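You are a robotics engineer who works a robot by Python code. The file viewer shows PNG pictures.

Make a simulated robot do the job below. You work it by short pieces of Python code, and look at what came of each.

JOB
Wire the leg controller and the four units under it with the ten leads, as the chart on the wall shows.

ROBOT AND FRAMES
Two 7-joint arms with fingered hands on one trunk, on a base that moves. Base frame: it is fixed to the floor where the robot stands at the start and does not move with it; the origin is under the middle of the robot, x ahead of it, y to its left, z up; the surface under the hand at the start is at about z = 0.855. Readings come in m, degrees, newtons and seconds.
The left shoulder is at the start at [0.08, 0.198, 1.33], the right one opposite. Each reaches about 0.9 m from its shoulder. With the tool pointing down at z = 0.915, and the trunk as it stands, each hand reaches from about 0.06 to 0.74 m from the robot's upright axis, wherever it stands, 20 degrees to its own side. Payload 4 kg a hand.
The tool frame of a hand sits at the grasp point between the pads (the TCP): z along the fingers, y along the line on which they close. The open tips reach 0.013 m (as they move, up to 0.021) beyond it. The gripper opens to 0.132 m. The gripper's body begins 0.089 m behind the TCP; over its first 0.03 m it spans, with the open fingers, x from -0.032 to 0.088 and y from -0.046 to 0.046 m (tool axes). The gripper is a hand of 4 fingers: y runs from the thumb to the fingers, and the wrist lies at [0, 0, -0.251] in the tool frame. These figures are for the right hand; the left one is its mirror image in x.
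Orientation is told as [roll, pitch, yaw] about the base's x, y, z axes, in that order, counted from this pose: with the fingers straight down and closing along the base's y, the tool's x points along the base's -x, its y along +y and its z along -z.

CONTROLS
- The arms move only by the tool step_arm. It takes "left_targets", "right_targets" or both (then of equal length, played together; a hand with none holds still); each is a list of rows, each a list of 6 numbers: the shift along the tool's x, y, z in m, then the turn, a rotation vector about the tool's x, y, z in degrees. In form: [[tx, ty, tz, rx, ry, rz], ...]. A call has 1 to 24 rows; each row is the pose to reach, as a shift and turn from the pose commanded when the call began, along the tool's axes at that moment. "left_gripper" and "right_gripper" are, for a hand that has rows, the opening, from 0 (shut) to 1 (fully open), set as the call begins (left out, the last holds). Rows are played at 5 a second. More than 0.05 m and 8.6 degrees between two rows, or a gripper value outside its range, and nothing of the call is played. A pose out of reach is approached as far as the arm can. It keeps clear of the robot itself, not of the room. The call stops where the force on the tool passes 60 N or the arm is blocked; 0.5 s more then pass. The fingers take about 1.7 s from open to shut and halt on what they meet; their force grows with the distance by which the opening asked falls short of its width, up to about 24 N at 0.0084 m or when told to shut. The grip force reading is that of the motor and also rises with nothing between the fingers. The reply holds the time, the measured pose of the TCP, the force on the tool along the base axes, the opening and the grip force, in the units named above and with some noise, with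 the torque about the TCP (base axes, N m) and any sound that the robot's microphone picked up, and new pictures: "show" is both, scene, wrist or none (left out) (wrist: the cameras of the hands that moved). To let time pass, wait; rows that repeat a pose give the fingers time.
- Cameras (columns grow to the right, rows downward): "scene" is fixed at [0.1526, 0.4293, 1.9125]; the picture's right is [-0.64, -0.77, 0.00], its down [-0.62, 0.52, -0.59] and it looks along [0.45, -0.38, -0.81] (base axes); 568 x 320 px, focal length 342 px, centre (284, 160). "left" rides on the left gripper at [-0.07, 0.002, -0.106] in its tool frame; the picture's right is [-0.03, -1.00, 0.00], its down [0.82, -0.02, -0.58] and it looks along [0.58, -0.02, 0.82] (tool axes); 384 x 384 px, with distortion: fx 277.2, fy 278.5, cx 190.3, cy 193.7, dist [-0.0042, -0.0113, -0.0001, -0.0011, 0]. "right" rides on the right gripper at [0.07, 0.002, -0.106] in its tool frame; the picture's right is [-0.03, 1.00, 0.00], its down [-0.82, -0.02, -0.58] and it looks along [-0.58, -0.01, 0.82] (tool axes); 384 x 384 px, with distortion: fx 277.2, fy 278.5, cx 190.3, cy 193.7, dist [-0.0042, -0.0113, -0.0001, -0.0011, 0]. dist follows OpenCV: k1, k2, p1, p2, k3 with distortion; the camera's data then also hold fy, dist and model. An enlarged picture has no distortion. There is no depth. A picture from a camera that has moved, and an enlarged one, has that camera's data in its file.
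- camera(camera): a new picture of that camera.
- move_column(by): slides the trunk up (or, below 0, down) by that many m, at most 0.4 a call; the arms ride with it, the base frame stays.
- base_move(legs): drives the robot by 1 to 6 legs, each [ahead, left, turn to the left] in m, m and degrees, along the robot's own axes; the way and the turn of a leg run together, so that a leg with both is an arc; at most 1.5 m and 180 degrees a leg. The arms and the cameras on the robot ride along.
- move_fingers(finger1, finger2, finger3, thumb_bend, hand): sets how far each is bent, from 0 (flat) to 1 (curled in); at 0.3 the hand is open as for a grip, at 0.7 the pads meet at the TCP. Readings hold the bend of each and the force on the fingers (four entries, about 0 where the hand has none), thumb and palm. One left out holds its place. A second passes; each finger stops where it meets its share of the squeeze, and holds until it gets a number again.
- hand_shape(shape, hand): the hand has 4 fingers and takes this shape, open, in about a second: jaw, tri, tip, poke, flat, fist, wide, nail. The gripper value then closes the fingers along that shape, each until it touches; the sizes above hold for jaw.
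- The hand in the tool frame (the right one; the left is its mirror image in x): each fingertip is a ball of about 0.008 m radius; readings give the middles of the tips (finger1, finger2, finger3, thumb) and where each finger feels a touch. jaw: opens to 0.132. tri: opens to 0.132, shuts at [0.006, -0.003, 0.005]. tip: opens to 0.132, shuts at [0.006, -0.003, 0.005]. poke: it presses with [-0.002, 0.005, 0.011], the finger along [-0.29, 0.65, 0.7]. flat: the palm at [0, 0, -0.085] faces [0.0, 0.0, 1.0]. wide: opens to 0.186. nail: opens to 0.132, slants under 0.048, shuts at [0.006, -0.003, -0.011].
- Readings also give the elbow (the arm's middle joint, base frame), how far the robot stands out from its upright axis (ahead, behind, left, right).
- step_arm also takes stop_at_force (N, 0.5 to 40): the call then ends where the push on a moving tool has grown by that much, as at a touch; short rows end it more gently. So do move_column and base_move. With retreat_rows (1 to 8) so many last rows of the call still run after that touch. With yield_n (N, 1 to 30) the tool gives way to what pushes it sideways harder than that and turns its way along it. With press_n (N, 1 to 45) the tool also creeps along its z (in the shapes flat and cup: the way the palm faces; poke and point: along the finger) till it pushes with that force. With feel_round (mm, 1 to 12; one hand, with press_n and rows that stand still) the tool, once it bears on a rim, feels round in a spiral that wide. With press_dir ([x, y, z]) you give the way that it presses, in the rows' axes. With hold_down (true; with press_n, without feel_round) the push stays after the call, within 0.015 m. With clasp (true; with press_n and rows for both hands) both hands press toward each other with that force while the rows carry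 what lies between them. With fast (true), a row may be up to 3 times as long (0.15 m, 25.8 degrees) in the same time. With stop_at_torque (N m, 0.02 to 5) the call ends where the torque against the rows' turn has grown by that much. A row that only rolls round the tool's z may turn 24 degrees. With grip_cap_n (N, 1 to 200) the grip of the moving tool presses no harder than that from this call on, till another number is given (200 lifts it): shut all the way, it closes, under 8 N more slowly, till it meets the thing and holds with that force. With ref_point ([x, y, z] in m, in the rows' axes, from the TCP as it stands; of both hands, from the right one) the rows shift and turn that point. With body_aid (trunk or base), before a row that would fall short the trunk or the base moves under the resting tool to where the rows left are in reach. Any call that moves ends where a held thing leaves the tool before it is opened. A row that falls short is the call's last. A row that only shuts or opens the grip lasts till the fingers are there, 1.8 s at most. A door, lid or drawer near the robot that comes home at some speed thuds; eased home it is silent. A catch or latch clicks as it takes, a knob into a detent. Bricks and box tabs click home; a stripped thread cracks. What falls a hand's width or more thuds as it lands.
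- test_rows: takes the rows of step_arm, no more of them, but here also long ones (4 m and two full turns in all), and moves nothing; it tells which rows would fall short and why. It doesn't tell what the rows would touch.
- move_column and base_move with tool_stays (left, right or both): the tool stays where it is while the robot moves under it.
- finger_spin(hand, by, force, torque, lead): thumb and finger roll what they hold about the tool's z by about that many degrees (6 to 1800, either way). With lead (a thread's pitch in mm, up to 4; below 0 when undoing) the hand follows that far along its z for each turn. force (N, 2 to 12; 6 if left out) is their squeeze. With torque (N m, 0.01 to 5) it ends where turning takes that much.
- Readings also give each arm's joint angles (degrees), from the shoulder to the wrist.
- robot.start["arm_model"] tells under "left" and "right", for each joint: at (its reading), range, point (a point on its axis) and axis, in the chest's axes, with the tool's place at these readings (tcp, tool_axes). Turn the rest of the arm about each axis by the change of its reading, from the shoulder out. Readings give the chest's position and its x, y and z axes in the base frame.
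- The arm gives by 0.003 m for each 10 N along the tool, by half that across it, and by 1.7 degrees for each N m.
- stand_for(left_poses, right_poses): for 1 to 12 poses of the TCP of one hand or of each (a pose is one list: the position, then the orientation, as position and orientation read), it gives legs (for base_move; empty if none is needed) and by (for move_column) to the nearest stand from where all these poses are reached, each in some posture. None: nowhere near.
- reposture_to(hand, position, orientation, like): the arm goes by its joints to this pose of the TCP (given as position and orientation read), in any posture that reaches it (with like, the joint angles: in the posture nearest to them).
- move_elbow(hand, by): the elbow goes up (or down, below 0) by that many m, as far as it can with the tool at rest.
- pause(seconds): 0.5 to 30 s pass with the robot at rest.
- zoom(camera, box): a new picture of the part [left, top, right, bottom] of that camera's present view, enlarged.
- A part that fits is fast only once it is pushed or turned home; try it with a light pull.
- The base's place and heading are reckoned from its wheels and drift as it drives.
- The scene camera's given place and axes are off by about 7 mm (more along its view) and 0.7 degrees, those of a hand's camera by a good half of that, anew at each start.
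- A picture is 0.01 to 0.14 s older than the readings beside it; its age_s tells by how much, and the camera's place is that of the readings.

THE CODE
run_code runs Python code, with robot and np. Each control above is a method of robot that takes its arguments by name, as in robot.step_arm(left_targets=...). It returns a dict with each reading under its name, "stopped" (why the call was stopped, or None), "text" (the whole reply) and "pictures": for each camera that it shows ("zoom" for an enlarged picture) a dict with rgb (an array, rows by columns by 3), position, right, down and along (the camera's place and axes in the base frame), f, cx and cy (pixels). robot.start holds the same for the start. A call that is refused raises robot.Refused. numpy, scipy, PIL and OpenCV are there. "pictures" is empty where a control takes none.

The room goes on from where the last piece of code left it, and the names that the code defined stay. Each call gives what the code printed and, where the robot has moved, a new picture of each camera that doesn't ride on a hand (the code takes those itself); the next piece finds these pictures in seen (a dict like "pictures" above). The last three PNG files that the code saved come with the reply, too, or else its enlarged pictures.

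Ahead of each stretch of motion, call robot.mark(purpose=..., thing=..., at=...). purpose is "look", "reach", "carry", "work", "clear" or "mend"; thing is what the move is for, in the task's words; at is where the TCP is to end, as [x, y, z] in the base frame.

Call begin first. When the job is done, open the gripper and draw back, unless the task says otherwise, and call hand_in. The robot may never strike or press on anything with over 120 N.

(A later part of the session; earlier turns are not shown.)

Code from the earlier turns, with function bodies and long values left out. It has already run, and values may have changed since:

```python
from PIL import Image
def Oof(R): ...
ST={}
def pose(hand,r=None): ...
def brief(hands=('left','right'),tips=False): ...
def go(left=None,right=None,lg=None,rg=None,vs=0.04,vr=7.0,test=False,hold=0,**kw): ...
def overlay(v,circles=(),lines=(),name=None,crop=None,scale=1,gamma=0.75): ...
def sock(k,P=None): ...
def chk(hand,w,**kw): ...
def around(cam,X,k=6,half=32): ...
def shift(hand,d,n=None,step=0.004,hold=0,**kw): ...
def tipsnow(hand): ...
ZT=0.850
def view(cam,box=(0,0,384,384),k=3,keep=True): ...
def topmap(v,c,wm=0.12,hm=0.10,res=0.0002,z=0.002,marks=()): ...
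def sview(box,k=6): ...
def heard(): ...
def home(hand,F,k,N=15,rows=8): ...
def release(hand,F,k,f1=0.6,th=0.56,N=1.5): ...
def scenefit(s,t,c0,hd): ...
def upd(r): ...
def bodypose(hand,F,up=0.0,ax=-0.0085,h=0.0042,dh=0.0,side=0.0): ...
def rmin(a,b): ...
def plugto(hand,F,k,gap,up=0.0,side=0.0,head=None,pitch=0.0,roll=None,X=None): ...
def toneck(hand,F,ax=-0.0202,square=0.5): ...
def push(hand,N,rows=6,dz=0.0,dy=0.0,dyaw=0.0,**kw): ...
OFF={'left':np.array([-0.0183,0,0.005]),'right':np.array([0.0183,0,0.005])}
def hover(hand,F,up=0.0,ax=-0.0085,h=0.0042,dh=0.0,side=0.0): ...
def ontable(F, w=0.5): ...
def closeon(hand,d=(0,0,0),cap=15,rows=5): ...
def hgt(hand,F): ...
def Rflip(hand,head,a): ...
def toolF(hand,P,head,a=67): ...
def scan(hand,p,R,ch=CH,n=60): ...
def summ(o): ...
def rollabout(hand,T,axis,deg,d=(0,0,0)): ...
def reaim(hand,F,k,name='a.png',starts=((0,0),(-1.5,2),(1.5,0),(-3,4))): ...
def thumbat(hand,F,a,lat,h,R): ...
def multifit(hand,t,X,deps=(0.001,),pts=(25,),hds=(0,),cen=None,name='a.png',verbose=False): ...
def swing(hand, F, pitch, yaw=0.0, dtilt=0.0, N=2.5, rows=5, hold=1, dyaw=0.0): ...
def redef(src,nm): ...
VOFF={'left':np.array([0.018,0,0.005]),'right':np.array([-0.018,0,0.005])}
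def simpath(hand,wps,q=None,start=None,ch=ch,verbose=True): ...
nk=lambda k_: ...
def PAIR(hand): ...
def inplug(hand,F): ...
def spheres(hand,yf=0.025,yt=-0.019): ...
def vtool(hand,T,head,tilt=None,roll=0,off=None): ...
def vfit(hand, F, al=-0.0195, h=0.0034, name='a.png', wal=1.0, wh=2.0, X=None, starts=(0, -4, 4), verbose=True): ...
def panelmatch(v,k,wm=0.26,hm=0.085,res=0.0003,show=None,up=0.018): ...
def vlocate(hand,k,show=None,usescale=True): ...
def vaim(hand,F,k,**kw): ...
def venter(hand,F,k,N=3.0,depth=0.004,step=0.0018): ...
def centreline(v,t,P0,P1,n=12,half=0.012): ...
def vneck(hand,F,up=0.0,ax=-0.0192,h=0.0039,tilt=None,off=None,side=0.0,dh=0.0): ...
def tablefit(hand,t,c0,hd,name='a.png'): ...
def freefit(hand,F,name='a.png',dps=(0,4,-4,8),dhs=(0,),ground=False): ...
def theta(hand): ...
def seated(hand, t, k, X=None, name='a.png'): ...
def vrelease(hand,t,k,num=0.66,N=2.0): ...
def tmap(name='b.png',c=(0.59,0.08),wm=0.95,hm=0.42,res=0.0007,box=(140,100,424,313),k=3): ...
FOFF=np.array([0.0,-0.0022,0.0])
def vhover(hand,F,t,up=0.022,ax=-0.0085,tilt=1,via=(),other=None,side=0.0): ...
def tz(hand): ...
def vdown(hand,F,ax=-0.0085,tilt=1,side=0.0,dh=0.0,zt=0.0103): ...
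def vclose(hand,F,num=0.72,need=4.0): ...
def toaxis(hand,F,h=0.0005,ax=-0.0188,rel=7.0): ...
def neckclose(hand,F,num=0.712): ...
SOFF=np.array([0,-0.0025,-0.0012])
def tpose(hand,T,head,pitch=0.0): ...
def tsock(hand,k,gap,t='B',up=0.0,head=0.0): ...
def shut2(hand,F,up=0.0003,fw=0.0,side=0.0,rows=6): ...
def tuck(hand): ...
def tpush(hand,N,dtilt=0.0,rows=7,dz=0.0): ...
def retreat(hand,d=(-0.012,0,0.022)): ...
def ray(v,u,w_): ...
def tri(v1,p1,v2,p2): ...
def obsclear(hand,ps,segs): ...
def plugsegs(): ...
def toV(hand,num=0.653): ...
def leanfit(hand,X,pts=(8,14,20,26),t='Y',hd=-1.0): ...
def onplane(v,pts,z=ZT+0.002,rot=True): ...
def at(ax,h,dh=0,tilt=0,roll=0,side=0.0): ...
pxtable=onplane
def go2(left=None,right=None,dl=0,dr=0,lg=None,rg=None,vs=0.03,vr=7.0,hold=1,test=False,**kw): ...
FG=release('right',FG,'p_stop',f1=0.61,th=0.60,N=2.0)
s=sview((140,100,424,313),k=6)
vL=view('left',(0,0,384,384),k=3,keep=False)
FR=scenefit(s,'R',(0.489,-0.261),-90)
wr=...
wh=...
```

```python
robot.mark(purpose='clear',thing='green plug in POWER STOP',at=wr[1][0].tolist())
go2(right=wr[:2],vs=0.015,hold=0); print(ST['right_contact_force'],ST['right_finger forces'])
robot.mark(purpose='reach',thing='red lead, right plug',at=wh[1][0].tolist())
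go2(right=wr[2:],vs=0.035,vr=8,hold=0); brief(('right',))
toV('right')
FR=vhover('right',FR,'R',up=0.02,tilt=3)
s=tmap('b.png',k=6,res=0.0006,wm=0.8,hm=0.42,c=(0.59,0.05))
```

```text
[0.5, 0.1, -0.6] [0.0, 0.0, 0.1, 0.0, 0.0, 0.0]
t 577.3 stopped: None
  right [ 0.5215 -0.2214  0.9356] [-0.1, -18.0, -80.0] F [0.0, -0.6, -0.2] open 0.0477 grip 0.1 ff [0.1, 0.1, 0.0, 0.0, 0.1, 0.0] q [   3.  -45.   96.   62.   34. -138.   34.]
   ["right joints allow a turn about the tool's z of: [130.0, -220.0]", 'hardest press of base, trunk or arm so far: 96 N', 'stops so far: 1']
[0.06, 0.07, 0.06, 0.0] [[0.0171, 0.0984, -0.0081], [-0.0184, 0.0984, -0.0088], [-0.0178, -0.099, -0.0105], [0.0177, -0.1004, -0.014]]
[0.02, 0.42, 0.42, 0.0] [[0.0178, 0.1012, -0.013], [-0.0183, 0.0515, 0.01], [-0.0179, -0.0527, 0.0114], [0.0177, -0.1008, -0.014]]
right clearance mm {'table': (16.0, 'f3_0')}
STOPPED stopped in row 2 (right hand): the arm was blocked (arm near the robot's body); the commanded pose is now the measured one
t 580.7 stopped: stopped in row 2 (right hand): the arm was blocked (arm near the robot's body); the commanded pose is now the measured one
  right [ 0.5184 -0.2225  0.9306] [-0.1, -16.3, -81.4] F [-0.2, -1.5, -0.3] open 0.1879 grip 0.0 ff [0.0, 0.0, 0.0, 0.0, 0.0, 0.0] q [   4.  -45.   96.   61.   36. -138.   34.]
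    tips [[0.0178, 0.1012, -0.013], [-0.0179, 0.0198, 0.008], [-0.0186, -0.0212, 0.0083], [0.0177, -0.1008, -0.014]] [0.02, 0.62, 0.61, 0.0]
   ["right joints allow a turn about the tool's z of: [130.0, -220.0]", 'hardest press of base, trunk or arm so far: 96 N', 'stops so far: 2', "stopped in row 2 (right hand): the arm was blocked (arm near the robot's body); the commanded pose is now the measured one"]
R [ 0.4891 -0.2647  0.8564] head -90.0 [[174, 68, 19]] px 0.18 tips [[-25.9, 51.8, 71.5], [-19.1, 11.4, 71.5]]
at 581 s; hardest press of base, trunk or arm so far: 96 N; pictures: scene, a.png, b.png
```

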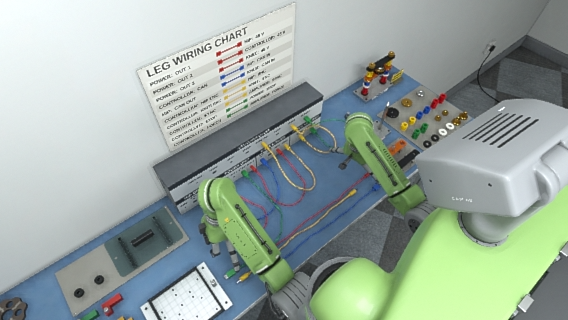

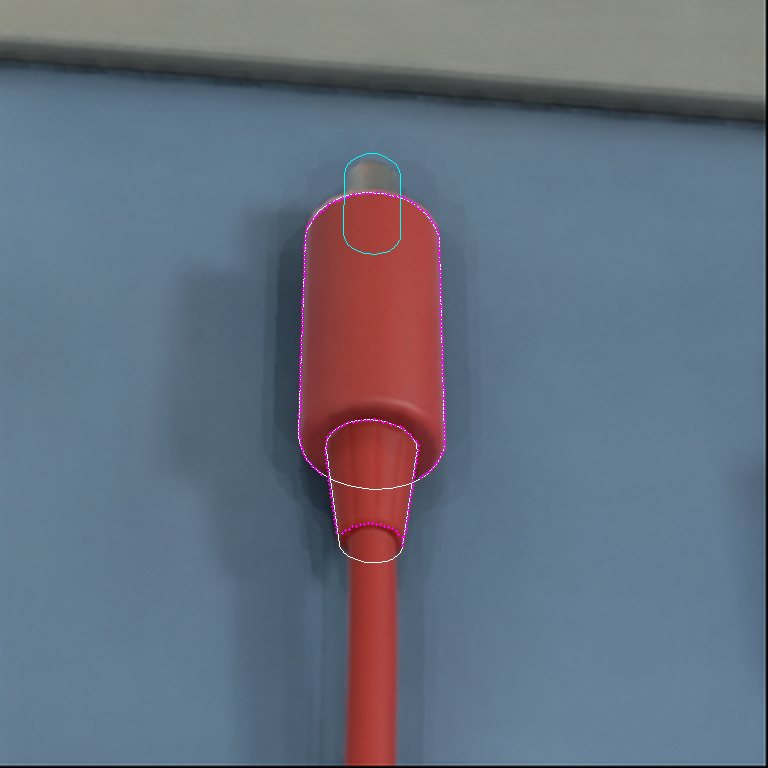

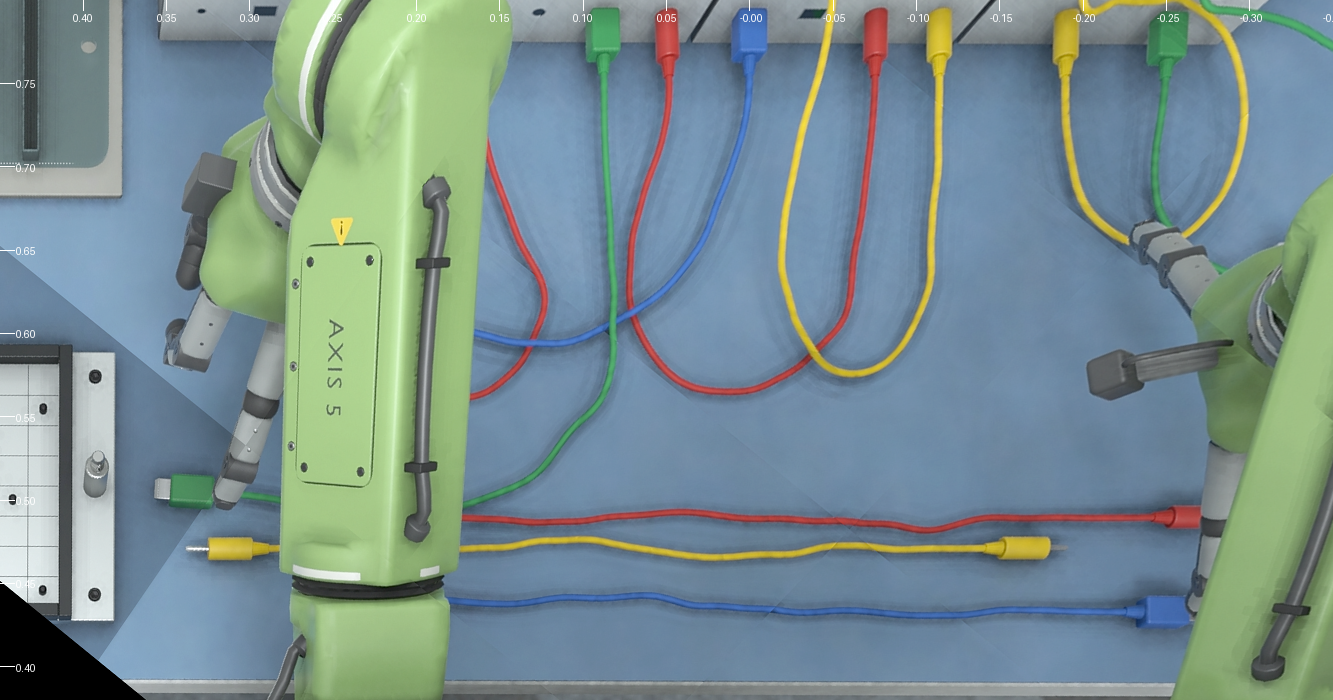

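```python
print({k:v_ for k,v_ in ST.items() if 'chest' in k or 'robot' in k or 'trunk' in k or 'stands' in k})
def Vs(hand,k,tl): return vtool(hand,sock(k)+SOFF+[-0.0325,0,0],0,tl)
jobs=dict(right=[('R3R hov',vtool('right',[0.489,-0.255,0.885],-90,3)),('prop',vtool('right',[0.62,-0.10,0.865],-50,10)),('hop',vtool('right',[0.63,0.02,0.97],-20,20)),('p_2',Vs('right','p_2',22)),('B2R',tpose('right',[0.431,-0.237,0.86],-90)),('B2R up',tpose('right',[0.50,-0.15,0.96],-50)),('c_can',tsock('right','c_can',-0.012)),('Y3R',vtool('right',[0.50,-0.05,0.885],-100,3)),('c_hipenc',Vs('right','c_hipenc',25))],
 left=[('G2L',tpose('left',[0.505,0.327,0.86],88)),('c_stop',tsock('left','c_stop',-0.01,t='G')),('B2L',tpose('left',[0.441,0.221,0.86],90)),('B2L up',tpose('left',[0.52,0.26,0.96],55)),('h_canin',tsock('left','h_canin',-0.012)),('R3L',vtool('left',[0.489,0.203,0.885],90,3)),('c_48',Vs('left','c_48',15)),('Y3L',vtool('left',[0.47,0.305,0.885],90,3)),('h_enc',Vs('left','h_enc',15))])
for bx,by in((0.03,0.069),(0.02,0.10)):
    print('base',bx,by)
    for h in jobs: simpath(h,jobs[h],ch=np.array([bx+0.0033,by,1.30]))
print(robot.stand_for(right_poses=[list(map(float,np.r_[p,Oof(R)])) for n,(p,R) in jobs['right'][:7]],left_poses=[list(map(float,np.r_[p,Oof(R)])) for n,(p,R) in jobs['left']])['text'])
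```

```text
{'trunk travel left (down, up)': [-0.696, 0.144], 'robot x, y, heading': [0.0984, 0.0685, -0.1], 'stands out': [0.581, 0.275, 0.291, 0.325], 'chest position': [0.1018, 0.0704, 1.2875], 'chest axes': [[1.0, -0.0011, -0.0016], [0.0011, 1.0, -0.0003], [0.0016, 0.0003, 1.0]], 'hardest press of base, trunk or arm so far': '96 N'}
base 0.03 0.069
  R3R hov    [  14.  -27.   85.   47.   45. -132.   33.] err 0.0 maxstep 21 elbow [ 0.19 -0.15  1.09]
  prop       [  -9.    1.   62.   39.   32. -119.    8.] err 0.0 maxstep 3 elbow [ 0.28 -0.1   1.09]
  hop        [ -24.   -0.   69.   47.   30. -125.   -7.] err 0.0 maxstep 2 elbow [ 0.27 -0.06  1.11]
  p_2        [-27.  40.  26.  26.  15. -86. -37.] err 0.0 maxstep 7 elbow [ 0.36 -0.    1.14]
  B2R        [ -13.  -33.   63.   69.   -1. -133.   51.] err 0.0 maxstep 7 elbow [ 0.13 -0.12  1.03]
  B2R up     [ -24.  -40.   68.   87.   -9. -116.    9.] err 0.0 maxstep 6 elbow [ 0.11 -0.13  1.04]
  c_can      [-35.  32.  36.  34. -10. -72. -30.] err 0.0 maxstep 5 elbow [0.32 0.02 1.13]
  Y3R        [ -15.  -22.   87.   38.   45. -132.   73.] err 0.0 maxstep 6 elbow [ 0.21 -0.1   1.11]
  c_hipenc   [-38.  80. -12.  19.   6. -79. -26.] err 2.7 maxstep 19 elbow [0.38 0.08 1.24]
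  G2L        [ -18.  -16.   61.   49.   -0. -134.   56.] err 0.0 maxstep 19 elbow [0.21 0.24 1.05]
  c_stop     [-24.  11.  52.  44.  -0. -73. -44.] err 0.0 maxstep 6 elbow [0.29 0.19 1.09]
  B2L        [ -35.  -21.   76.   34.   23. -156.   91.] err 0.0 maxstep 8 elbow [0.19 0.21 1.08]
  B2L up     [ -28.  -34.   76.   69.   -8. -122.   21.] err 0.0 maxstep 11 elbow [0.15 0.25 1.06]
  h_canin    [  3.  -0.  51.  47.  18. -56. -79.] err 0.0 maxstep 9 elbow [0.26 0.28 1.05]
  R3L        [ -14.  -29.   93.   38.   43. -129.   60.] err 0.0 maxstep 9 elbow [0.19 0.25 1.11]
  c_48       [ -14.   33.   44.   30.   34. -113.  -40.] err 0.0 maxstep 6 elbow [0.37 0.2  1.16]
  Y3L        [   1.  -38.   93.   49.   44. -131.   46.] err 0.0 maxstep 6 elbow [0.17 0.27 1.1 ]
  h_enc      [   6.   28.   38.   33.   33. -100.  -66.] err 0.0 maxstep 6 elbow [0.35 0.29 1.11]
base 0.02 0.1
  R3R hov    [  18.  -21.   82.   44.   45. -132.   29.] err 0.0 maxstep 26 elbow [ 0.2  -0.13  1.09]
  prop       [  -5.    3.   60.   39.   32. -118.    4.] err 0.0 maxstep 3 elbow [ 0.28 -0.08  1.09]
  hop        [ -19.   -1.   68.   48.   31. -125.  -11.] err 0.0 maxstep 2 elbow [ 0.26 -0.04  1.1 ]
  p_2        [-23.  38.  27.  28.  16. -87. -40.] err 0.0 maxstep 6 elbow [0.35 0.01 1.13]
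  B2R        [  -8.  -31.   59.   70.   -6. -127.   43.] err 0.0 maxstep 7 elbow [ 0.13 -0.09  1.03]
  B2R up     [ -17.  -39.   66.   89.   -9. -111.    2.] err 0.0 maxstep 6 elbow [ 0.11 -0.1   1.04]
  c_can      [-32.  29.  37.  37.  -8. -72. -34.] err 0.0 maxstep 5 elbow [0.31 0.04 1.12]
  Y3R        [ -11.  -21.   85.   39.   46. -132.   69.] err 0.0 maxstep 6 elbow [ 0.21 -0.08  1.1 ]
  c_hipenc   [-35.  67.   6.  18.  10. -84. -28.] err 0.0 maxstep 10 elbow [0.37 0.09 1.22]
  G2L        [ -21.  -11.   61.   44.    2. -137.   61.] err 0.0 maxstep 22 elbow [0.21 0.25 1.05]
  c_stop     [-26.  18.  48.  39.  -3. -71. -41.] err 0.0 maxstep 6 elbow [0.3  0.2  1.11]
  B2L        [ -38.  -13.   75.   25.   25. -156.   95.] err 0.0 maxstep 8 elbow [0.2  0.22 1.09]
  B2L up     [ -31.  -29.   77.   62.   -7. -124.   26.] err 0.0 maxstep 11 elbow [0.16 0.26 1.07]
  h_canin    [ -1.   2.  51.  44.  14. -55. -75.] err 0.0 maxstep 9 elbow [0.26 0.3  1.06]
  R3L        [ -18.  -24.   93.   31.   42. -126.   62.] err 0.0 maxstep 9 elbow [0.2  0.27 1.12]
  c_48       [ -17.   39.   40.   25.   31. -109.  -39.] err 0.0 maxstep 6 elbow [0.37 0.22 1.17]
  Y3L        [  -4.  -35.   93.   45.   44. -130.   50.] err 0.0 maxstep 6 elbow [0.17 0.29 1.1 ]
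  h_enc      [  3.  30.  36.  31.  31. -99. -63.] err 0.0 maxstep 6 elbow [0.35 0.31 1.12]
legs: []
by: 0.0
at 581 s; hardest press of base, trunk or arm so far: 96 N; pictures: scene
```

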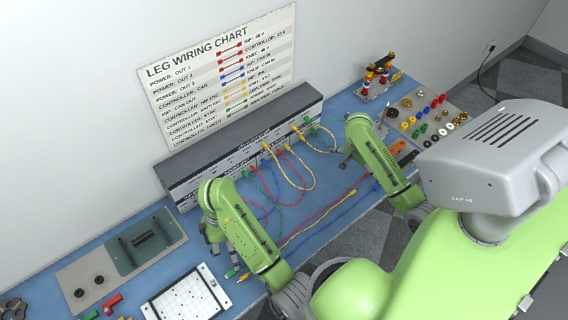

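```python
robot.mark(purpose='reach',thing='red lead, right plug (room for the arm)',at=vtool('right',[0.489,-0.255,0.86],-90,3)[0].tolist())
r=upd(robot.base_move(legs=[[-0.07,0,0]],tool_stays='right')); brief(); print(ST['robot x, y, heading'],ST['chest position'],ST['right_elbow'])
ch=np.array(ST['chest position']); F2=tablefit('right','R',FR['c'],FR['ang'][0]); print((F2['c']-FR['c'])*1000)
```

```text
t 582.6 stopped: None
  left [0.5024 0.3255 0.9463] [-0.1, 10.1, -100.0] F [-0.5, 0.0, 1.3] open 0.187 grip 0.1 ff [0.1, 0.1, 0.0, 0.0, 0.2, 0.1] q [   2.  -26.   90.   51.   50. -149.   44.]
  right [ 0.5199 -0.2222  0.9308] [-0.1, -16.3, -81.4] F [0.9, 0.2, -0.6] open 0.1879 grip 0.0 ff [0.1, 0.0, 0.0, 0.0, 0.1, 0.0] q [   3.  -24.   90.   45.   34. -136.   33.]
   ['hardest press of base, trunk or arm so far: 96 N', 'stops so far: 2']
[0.0279, 0.07, -0.3] [0.0312, 0.0686, 1.2853] [0.2122, -0.1337, 1.0964]
R [ 0.491  -0.2646  0.856 ] head -90.0 [[174, 68, 21]] px 0.15 tips [[-26.3, 47.5, 74.0], [-21.4, 16.3, 75.3]]
[ 1.9424  0.1417 -0.435 ]
at 583 s; hardest press of base, trunk or arm so far: 96 N; pictures: scene, a.png
```

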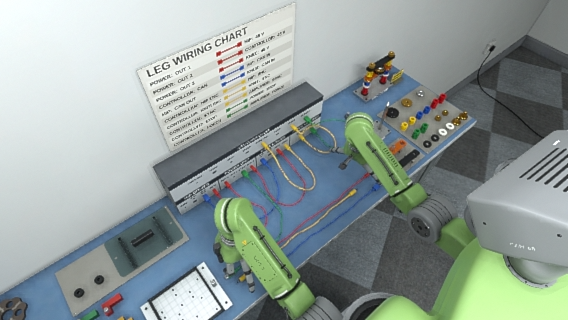

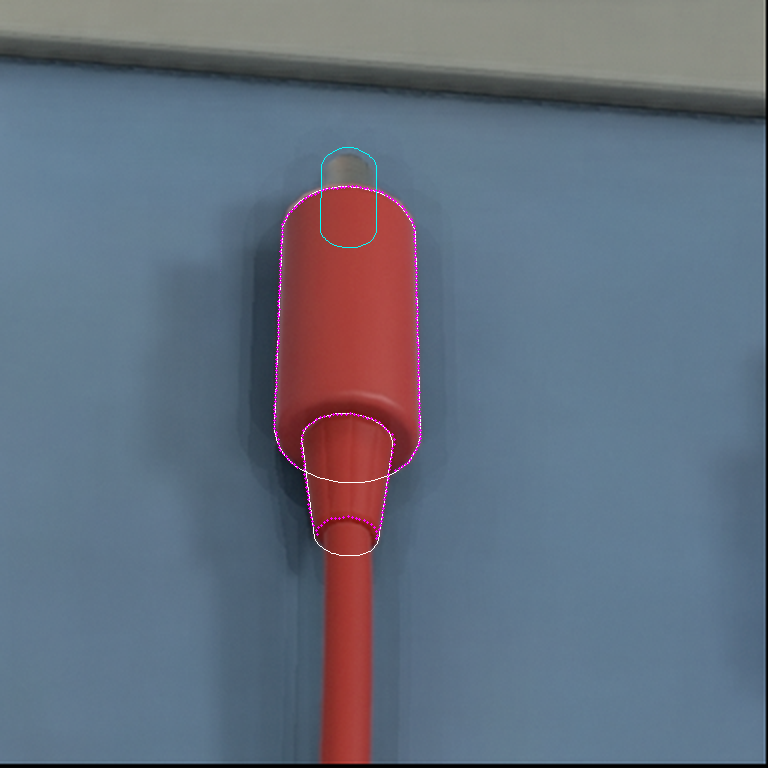

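```python
FOFF=np.array([0.0015,-0.0025,0.0]); FR=dict(F2,c=F2['c']-FOFF)
go(right=[vneck('right',F2,up=0.018,ax=-0.008,tilt=2,off=VOFF['right'])],test=True)
FR=vhover('right',FR,'R',up=0.018,ax=-0.008,tilt=2)
FR=vdown('right',FR,ax=-0.0078,tilt=1,zt=0.0100); print(ST['right_finger forces'],((tipsnow('right')[:,2]-ZT)*1000).round(1))
```

```text
3 rows: every row is in reach
right fingertips at the last pose, as now bent (base frame): [[0.593, -0.22, 0.895], [0.507, -0.256, 0.877], [0.475, -0.256, 0.878], [0.39, -0.22, 0.896]]
right clearance mm {'table': (18.9, 'f2_0')}
t 583.8 stopped: None
  right [ 0.4909 -0.2376  0.8823] [-0.1, -2.0, -90.1] F [-0.5, 0.1, -0.8] open 0.1879 grip 0.0 ff [0.0, 0.0, 0.1, 0.1, 0.0, 0.1] q [  15.  -28.   90.   43.   46. -131.   32.]
    tips [[0.0178, 0.1012, -0.013], [-0.0177, 0.016, 0.006], [-0.0182, -0.0156, 0.0049], [0.0177, -0.1008, -0.014]] [0.02, 0.65, 0.65, 0.0]
   ["right joints allow a turn about the tool's z of: [140.0, -230.0]", 'hardest press of base, trunk or arm so far: 96 N', 'stops so far: 2']
R [ 0.4903 -0.2636  0.8569] head -90.0 [[175, 53, 18]] px 0.18 tips [[-8.1, 16.6, 20.0], [-7.7, -15.0, 21.2]]
  tips over table [ 9.2 10.4] F [-0.5, 0.0, -0.1] touch None
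  tips over table [ 9.3 10.3] F [-0.3, 0.4, -0.4] touch None
  tips over table [ 9.9 10. ] F [0.4, 0.3, 0.0] touch [None, [-0.014, 0.0151, 0.0153], None, None]
R [ 0.491  -0.2643  0.8564] head -90.0 [[174, 46, 20]] px 0.25 tips [[-6.7, 17.1, 3.5], [-6.5, -15.0, 3.7]]
[0.0, 0.9, 0.1, 0.0, 0.1, 0.0] [27.4  9.9 10.  28.1]
at 586 s; hardest press of base, trunk or arm so far: 96 N; pictures: scene, a.png
```

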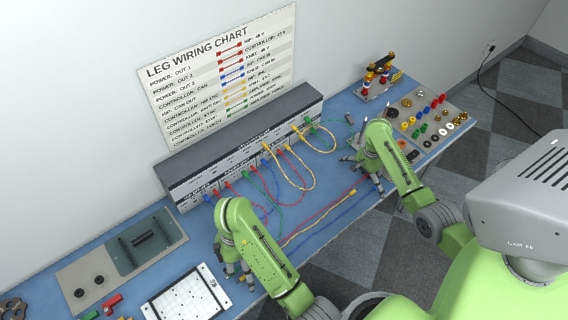

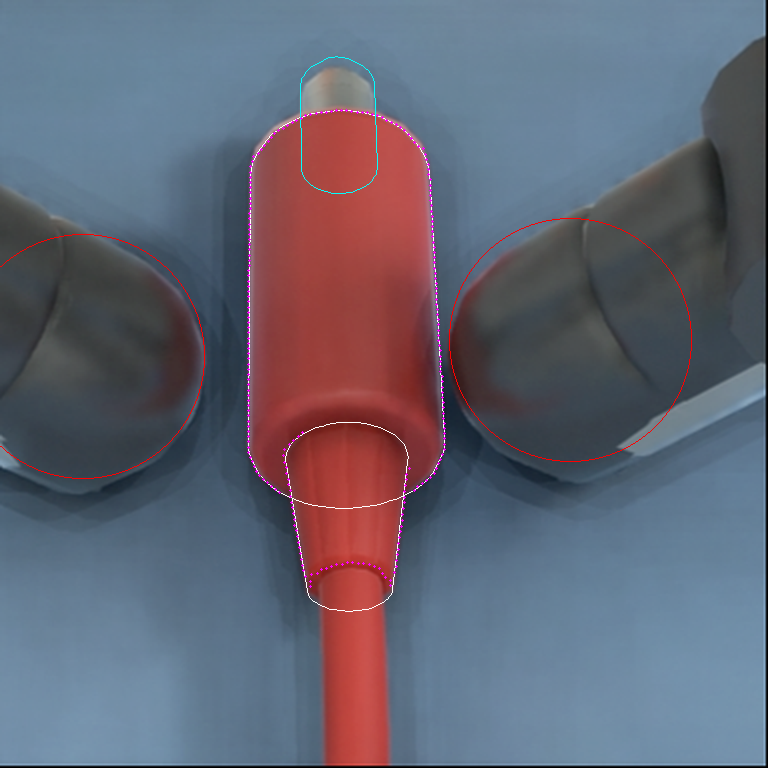

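```python
FR=vclose('right',FR,num=0.716)
vR=view('right',(0,0,384,384),k=3,keep=False); overlay(vR,name='b.png')
```

```text
contact angles (down, ahead) [(51, -18), (32, 1)] dist 22.6 ff [6.7, 5.7] [[-0.0181, 0.0127, 0.0058], [-0.0185, -0.0099, 0.0055]] F [-0.6, -0.9, 3.6]
R c [ 0.493  -0.2635  0.8553] hpr [-90.4  -0.2   0. ] {} {} med px 0.40 [[134, 47, 19]]
  pinch in plug mm [-42.7  -2.2   3.7] plug-in-hand hpr [-0.4 48.6  0.2] tips [[-6.6, 10.7, 3.8], [-6.2, -11.9, 4.1]]
h 3.97 along -6.4 dist 22.6
at 587 s; hardest press of base, trunk or arm so far: 96 N; pictures: scene, a.png, b.png
```

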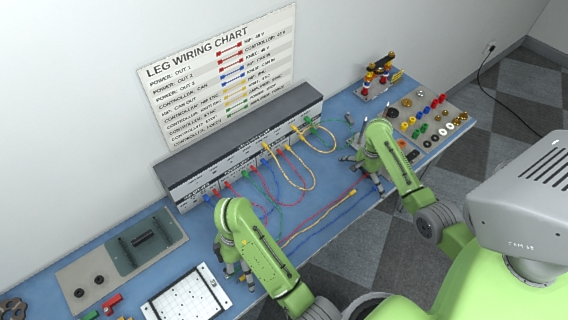

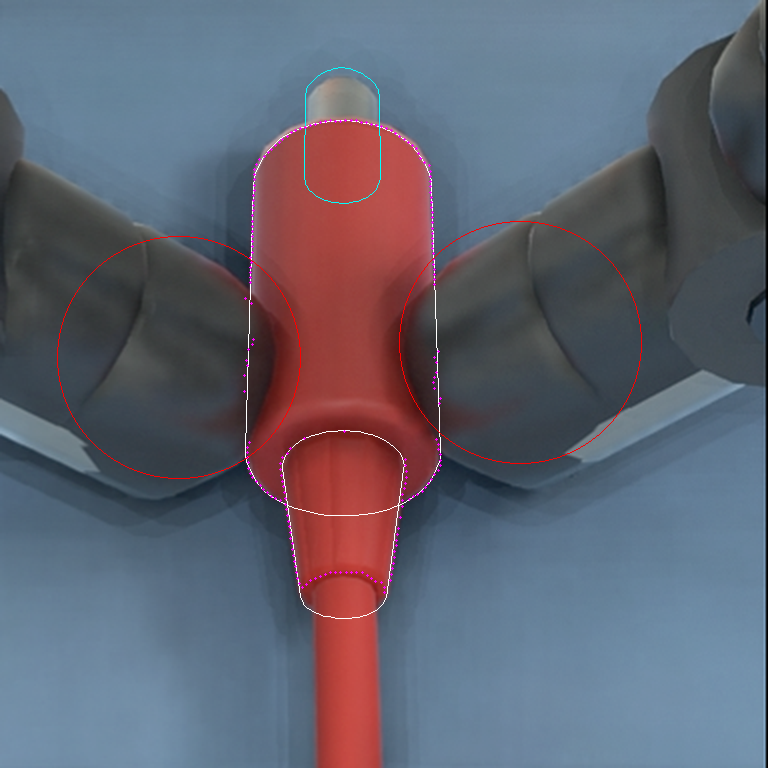

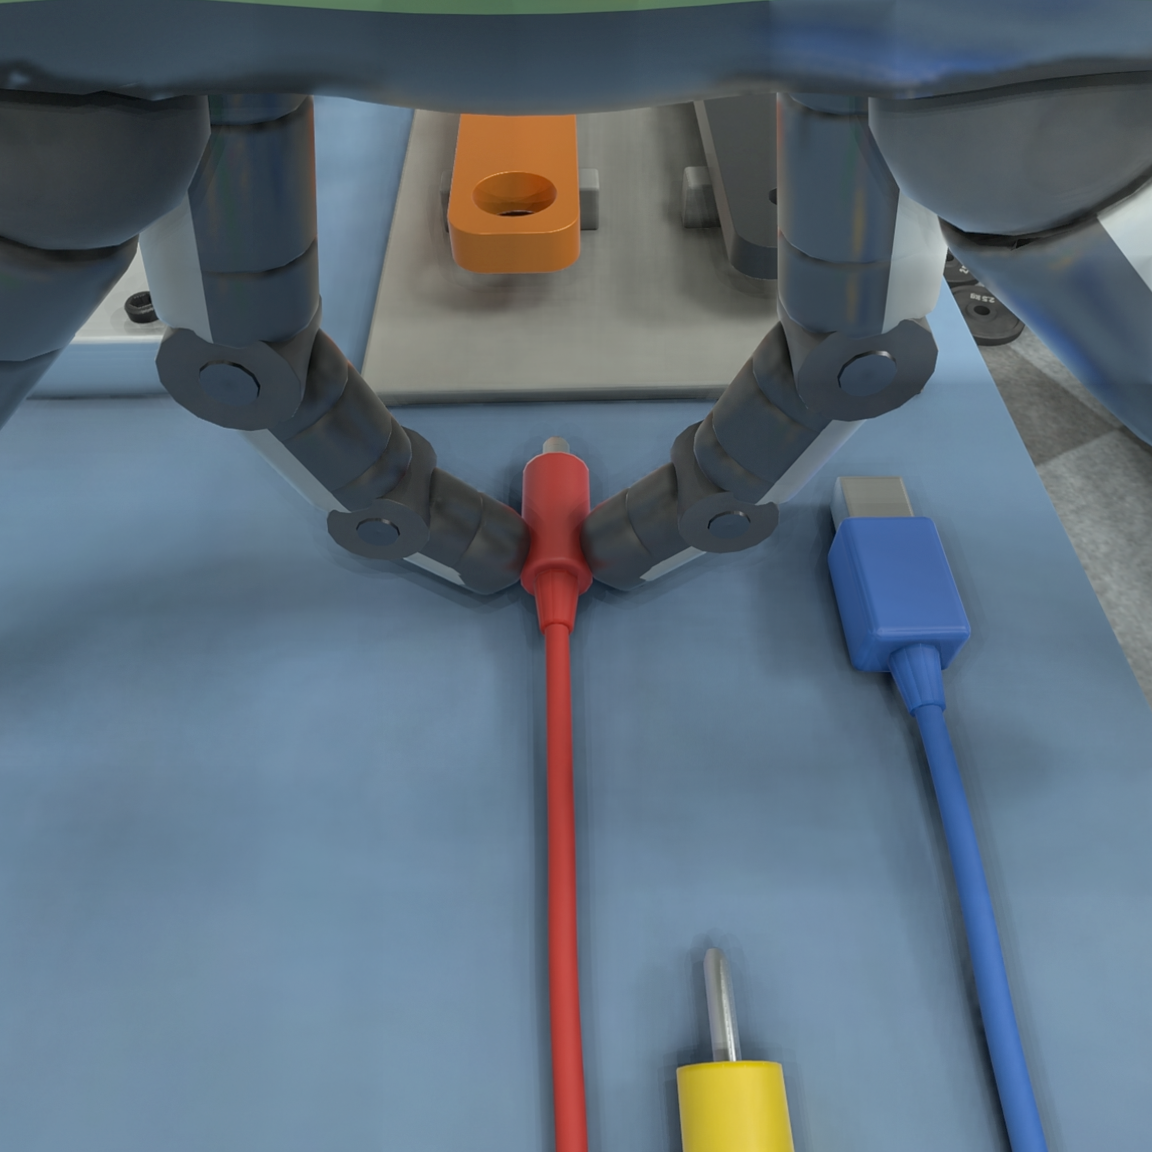

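```python
print('foot',pxtable(vR,[(420,404),(560,402),(700,399)],z=ZT).round(4))
for z in(0.002,0.003,0.004,0.005): print(z,pxtable(vR,[(560,388)],z=ZT+z).round(4))
for z in(0.008,0.012,0.016,0.02,0.024): print('bar',z,pxtable(vR,[(460,270),(578,268),(515,232),(735,272)],z=ZT+z).round(4).tolist())
v=around('right',np.array([0.49,-0.306,0.852]),k=6,half=32); overlay(v,name='a.png',scale=2)
```

```text
foot [[ 0.5224 -0.3032  0.85  ]
 [ 0.4919 -0.3027  0.85  ]
 [ 0.4614 -0.3027  0.85  ]]
0.002 [[ 0.4919 -0.305   0.852 ]]
0.003 [[ 0.4918 -0.3038  0.853 ]]
0.004 [[ 0.4918 -0.3027  0.854 ]]
0.005 [[ 0.4918 -0.3016  0.855 ]]
bar 0.008 [[0.5149, -0.3404, 0.858], [0.487, -0.3401, 0.858], [0.5022, -0.3559, 0.858], [0.4501, -0.3372, 0.858]]
bar 0.012 [[0.5141, -0.3343, 0.862], [0.4871, -0.3341, 0.862], [0.5018, -0.3493, 0.862], [0.4515, -0.3313, 0.862]]
bar 0.016 [[0.5132, -0.3283, 0.866], [0.4872, -0.3281, 0.866], [0.5014, -0.3427, 0.866], [0.4529, -0.3253, 0.866]]
bar 0.02 [[0.5124, -0.3223, 0.87], [0.4873, -0.3221, 0.87], [0.501, -0.3362, 0.87], [0.4543, -0.3194, 0.87]]
bar 0.024 [[0.5115, -0.3162, 0.874], [0.4875, -0.316, 0.874], [0.5006, -0.3296, 0.874], [0.4557, -0.3135, 0.874]]
at 587 s; hardest press of base, trunk or arm so far: 96 N; pictures: a.png
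```

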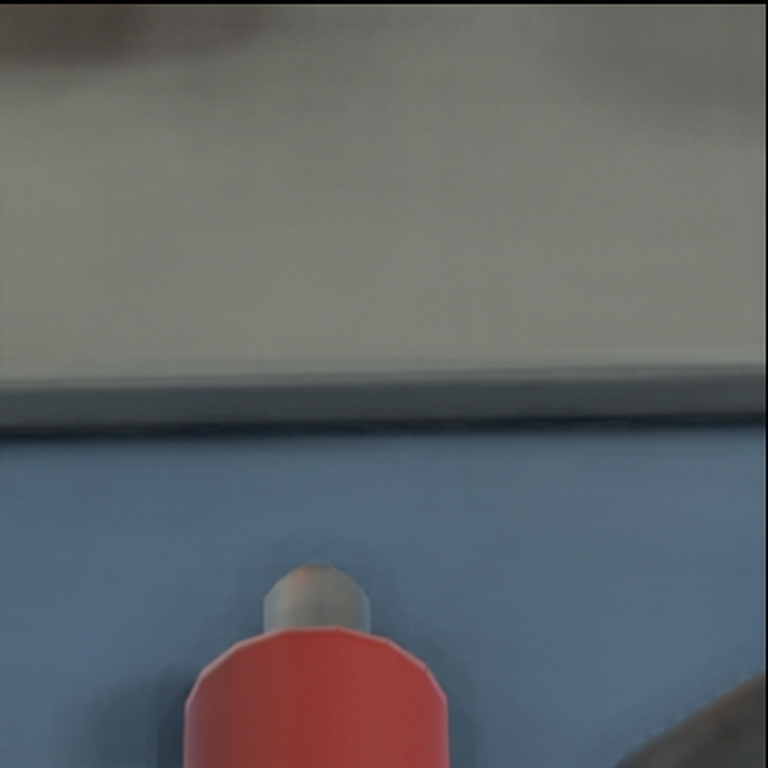

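```python
off=np.array(ST['right_fingertips'])[[1,2]].mean(0); T0=tipsnow('right')[[1,2]].mean(0); print(T0)
Tp=np.array([0.480,-0.3127+0.0064,ZT+0.004+0.0102])
w=[vtool('right',T0+[-0.001,-0.002,0.009],-90.5,1,off=off),vtool('right',T0+[-0.005,-0.02,0.014],-92,1,off=off),vtool('right',Tp+[0,0.004,0.008],-93,1,off=off),vtool('right',Tp+[0,0,0.002],-93,1,off=off)]
go(right=w,test=True)
robot.mark(purpose='carry',thing='red plug onto the plate edge, for a new grip at the neck',at=w[-1][0].tolist())
go(right=w,vs=0.010,vr=4,hold=1); print(theta('right'),ST['right_contact_force'],tz('right'),ST['right_finger forces'],ST.get('right_touch'))
FR=vfit('right',FR,al=-0.0065,h=0.0042,wh=1.0,wal=0.5); print(FR['c'])
```

```text
[ 0.4924 -0.2571  0.8593]
2 rows: every row is in reach
right fingertips at the last pose, as now bent (base frame): [[0.582, -0.274, 0.883], [0.491, -0.307, 0.865], [0.468, -0.306, 0.865], [0.379, -0.265, 0.884]]
contact angles (down, ahead) [(18, -18), (25, -1)] dist 24.7 ff [4.9, 4.4] [-0.3, -0.5, 1.7] [14.1 16.3] [0.0, 4.9, 4.4, 0.0, 0.1, 0.1] [None, [-0.0176, 0.0102, 0.0091], [-0.0184, -0.0034, 0.0085], None]
  held R hpr [-92.6  -0.1   0. ] [[138, 44, 19]] px 0.34 pinch in plug [-6.  -0.2  3.6] dist 24.7 ff [4.9, 4.4]
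[ 0.4803 -0.3132  0.8616]
at 589 s; hardest press of base, trunk or arm so far: 96 N; pictures: scene, a.png
```

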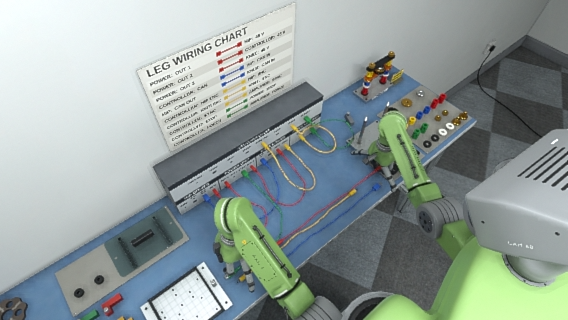

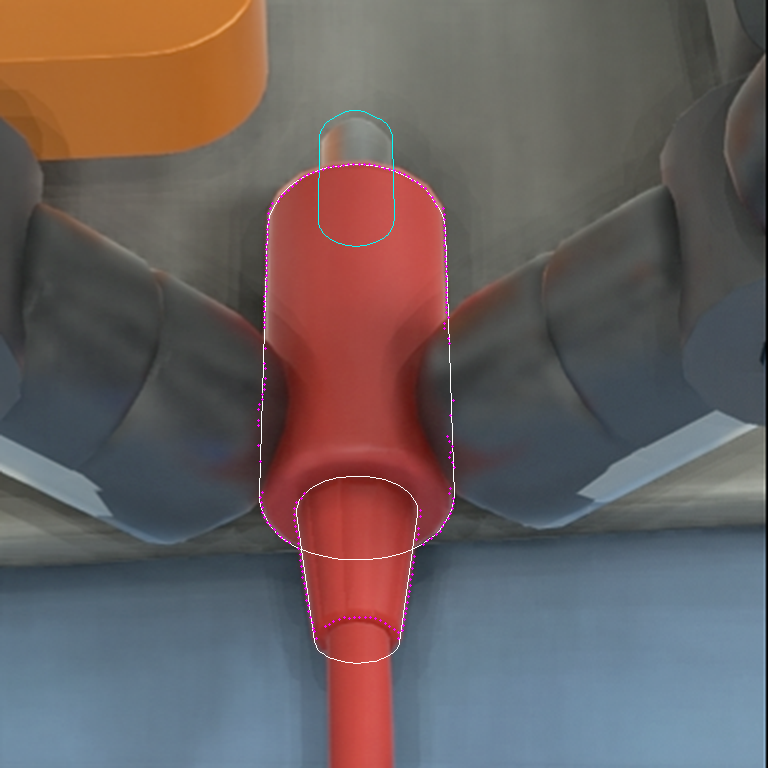

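```python
robot.mark(purpose='reach',thing='red plug, by the neck',at=(pose('right')[0]+[0,0.013,-0.004]).tolist())
upd(robot.move_fingers(finger2=0.662,finger3=0.662,hand='right')); print(ST['right_fingertips'][1:3],ST['right_contact_force'],ST.get('right_touch'))
FR=freefit('right',FR,dps=(0,4,-4))
```

```text
[[-0.0177, 0.0164, 0.0054], [-0.0182, -0.0145, 0.0061]] [-0.9, 0.5, 0.1] None
R [ 0.4813 -0.314   0.8615] hp [-92.8   0.3] [[174, 49, 21]] px 0.21 tips [[-7.5, 14.4, 4.6], [-6.8, -16.5, 3.9]] front edge 5.1 neck 11.4 mm over table
at 590 s; hardest press of base, trunk or arm so far: 96 N; pictures: scene, a.png
```

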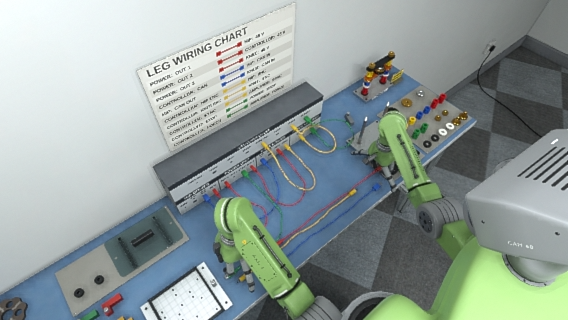

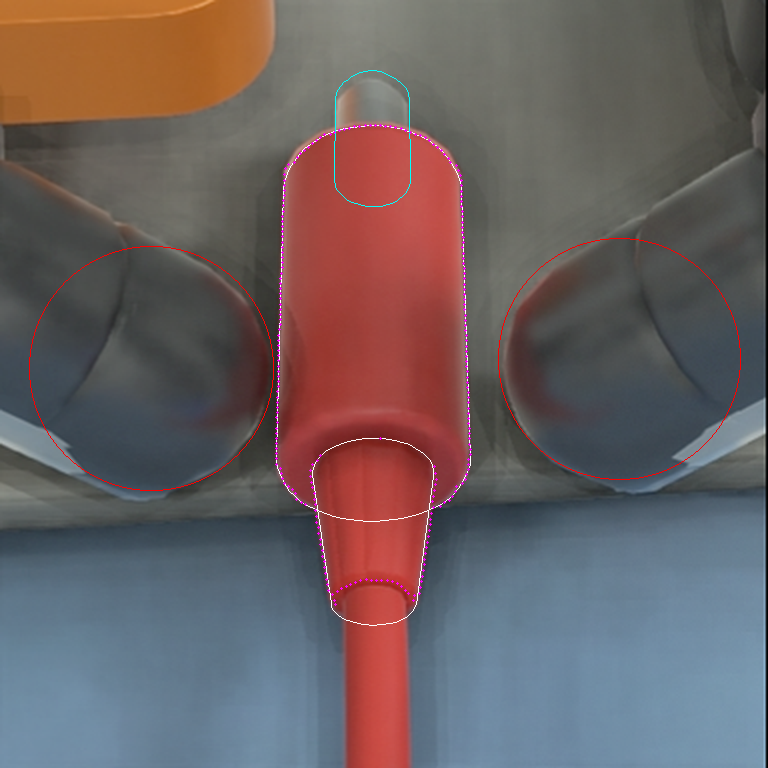

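```python
w=[vneck('right',FR,ax=-0.0135,h=0.0055,tilt=10),vneck('right',FR,ax=-0.0185,h=0.0045,tilt=18),vneck('right',FR,ax=-0.0192,h=0.0006,tilt=20)]
go(right=w,test=True)
go(right=w,vs=0.012,vr=4.5,hold=2); print(ST['right_contact_force'],ST.get('right_touch'),((tipsnow('right')[:,2]-ZT)*1000).round(1),ST['right_finger forces'])
FR=freefit('right',FR,dps=(0,3,-3))
```

```text
3 rows: every row is in reach
right fingertips at the last pose, as now bent (base frame): [[0.584, -0.259, 0.867], [0.496, -0.295, 0.862], [0.465, -0.293, 0.861], [0.381, -0.248, 0.867]]
[0.5, -0.2, -0.5] None [16.3 11.9 10.9 17.6] [0.1, 0.0, 0.0, 0.0, 0.0, 0.1]
R [ 0.4797 -0.3151  0.8603] hp [-93.4   0.5] [[172, 61, 20]] px 0.26 tips [[-20.9, 13.8, 1.8], [-20.1, -15.3, 0.9]] front edge 3.9 neck 10.1 mm over table
at 591 s; hardest press of base, trunk or arm so far: 96 N; pictures: scene, a.png
```

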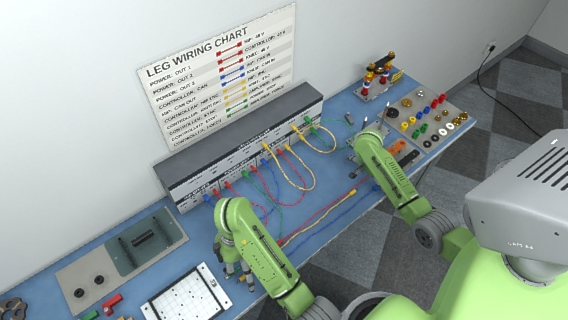

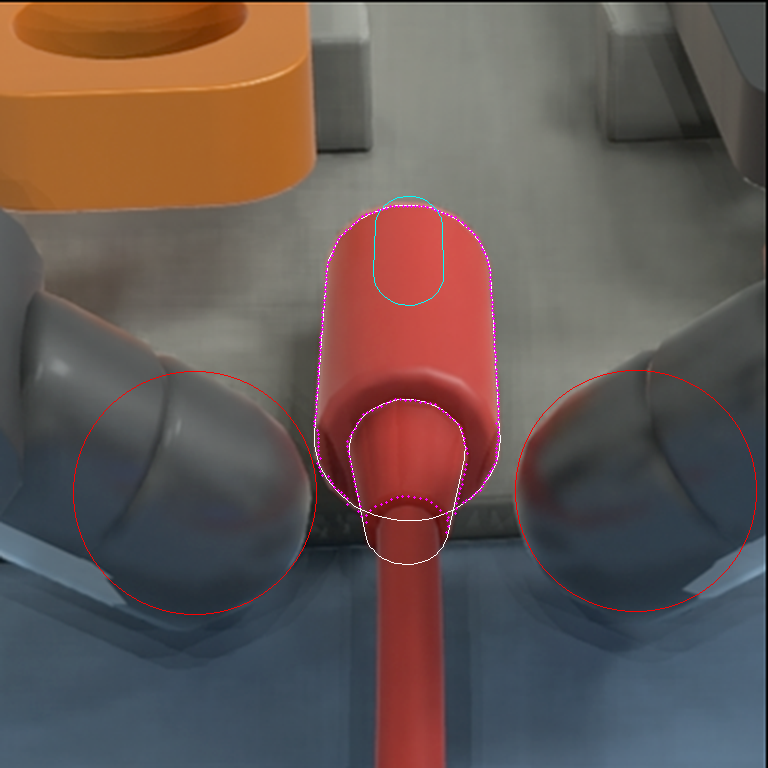

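```python
shift('right',FR['G']@[0.0010,0.0005,0]+[0,0,-0.0006],n=1,hold=1); print(ST['right_contact_force'],ST.get('right_touch'),tz('right'),inplug('right',FR))
FR=neckclose('right',FR)
```

```text
[0.0, -0.3, 0.2] None [11.5 10.6] [[-19.7  14.7   1.4]
 [-18.9 -14.4   0.6]]
contact angles (down, ahead) [(-13, 20), (-4, 5)] dist 18.0 ff [6.6, 6.4] [[-0.0175, 0.0088, 0.0063], [-0.0186, -0.0092, 0.0057]] [0.6, -0.3, 1.6]
  held R hpr [-93.3   2.8   0. ] [[122, 22, 15]] px 0.19 pinch in plug [-19.7  -0.8   0.8] dist 18.0 ff [6.6, 6.4]
at 593 s; hardest press of base, trunk or arm so far: 96 N; pictures: scene, a.png
```

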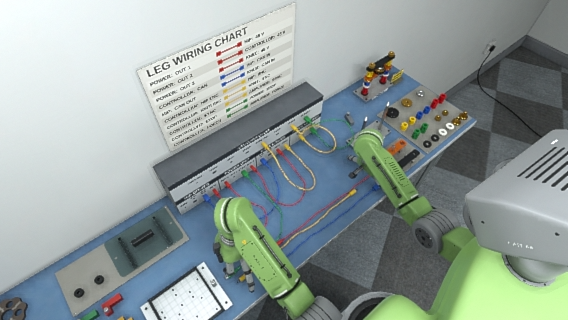

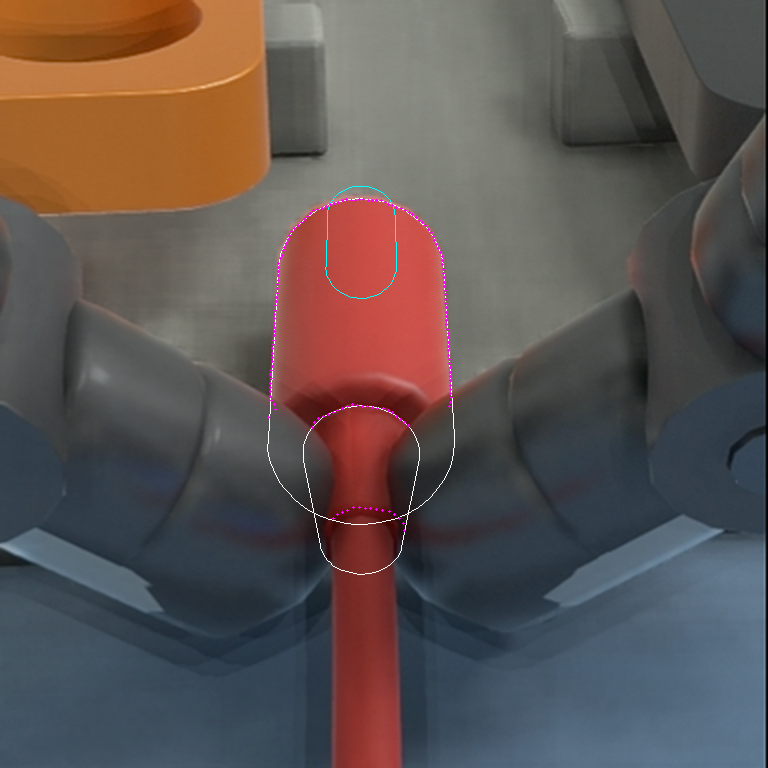

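```python
off=np.array(ST['right_fingertips'])[[1,2]].mean(0); T0=tipsnow('right')[[1,2]].mean(0); X0=sock('p_2')+SOFF+[0.0015,0,0]
w=[vtool('right',T0+[0.001,0.012,0.012],-93,20,off=off),vtool('right',T0+[0.015,0.04,0.04],-87,20,off=off),vtool('right',[0.555,-0.19,0.935],-66,20,off=off),vtool('right',[0.615,-0.10,0.98],-43,20,off=off),vtool('right',[0.648,0.02,0.995],-20,19,off=off),vtool('right',[0.672,0.125,0.97],-4,18,off=off),vtool('right',[0.69,0.142,0.925],0,18,off=off),vtool('right',X0+[-0.072,0.004,0.006],0,18,off=off)]
chk('right',w); go(right=w,test=True); simpath('right',[('%d'%i,q) for i,q in enumerate(w)],ch=ch)
```

```text
right clearance mm {'table': (6.2, 'f2_0'), 'tray': (19.1, 'f2_0')}
17 rows: every row is in reach
right fingertips at the last pose, as now bent (base frame): [[0.663, 0.24, 0.893], [0.703, 0.147, 0.886], [0.703, 0.129, 0.886], [0.663, 0.037, 0.894]]
  0          [   8.  -28.   81.   52.   26. -128.   36.] err 0.0 maxstep 3 elbow [ 0.19 -0.14  1.06]
  1          [   3.  -28.   84.   52.   28. -133.   36.] err 0.0 maxstep 1 elbow [ 0.19 -0.13  1.07]
  2          [  -5.  -19.   83.   50.   30. -133.   24.] err 0.0 maxstep 3 elbow [ 0.22 -0.12  1.08]
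  3          [ -13.   -6.   79.   45.   33. -134.    9.] err 0.0 maxstep 3 elbow [ 0.26 -0.09  1.1 ]
  4          [ -22.    8.   70.   40.   34. -130.   -5.] err 0.0 maxstep 3 elbow [ 0.29 -0.05  1.12]
  5          [ -29.   23.   54.   34.   30. -119.  -19.] err 0.0 maxstep 3 elbow [ 0.32 -0.01  1.13]
  6          [ -29.   28.   44.   32.   26. -108.  -27.] err 0.0 maxstep 4 elbow [ 0.33 -0.01  1.12]
  7          [-28.  32.  36.  30.  22. -99. -32.] err 0.0 maxstep 3 elbow [ 0.34 -0.01  1.12]
at 593 s; hardest press of base, trunk or arm so far: 96 N; pictures: scene
```

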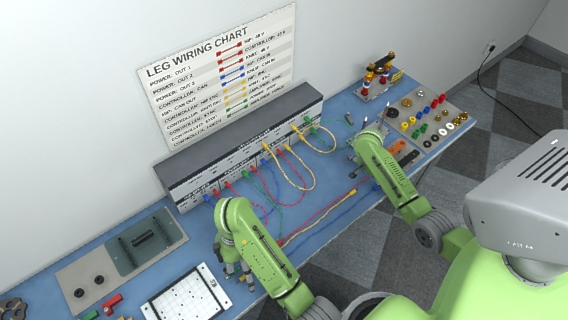

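```python
robot.mark(purpose='carry',thing='red plug to POWER OUT 2',at=vtool('right',X0+[-0.045,0,0],0,18,off=off)[0].tolist())
go(right=w[:7],vs=0.022,vr=6); print(theta('right'),ST['right_contact_force'],ST['right_finger forces'],ST['right_joint angles'])
NECK=dict(al=-0.0195,h=0.0006,wh=0.7)
FR=vfit('right',FR,**NECK); s=tmap('b.png',k=6,res=0.0006,wm=0.8,hm=0.42,c=(0.59,0.05))
v=view('right',(0,0,384,384),k=3,keep=False); overlay(v,name='c.png')
```

```text
contact angles (down, ahead) [(-4, 18), (3, 4)] dist 18.0 ff [6.7, 6.6] [-0.7, 0.3, -0.2] [0.0, 6.7, 6.6, 0.1, 0.1, 0.0] [-29.3, 26.3, 47.1, 31.4, 25.6, -107.8, -27.2]
  held R hpr [0.7 0.2 0. ] [[118, 23, 17]] px 0.27 pinch in plug [-22.2  -0.8   2.5] dist 18.0 ff [6.7, 6.6]
at 599 s; hardest press of base, trunk or arm so far: 96 N; pictures: scene, a.png, b.png, c.png
```

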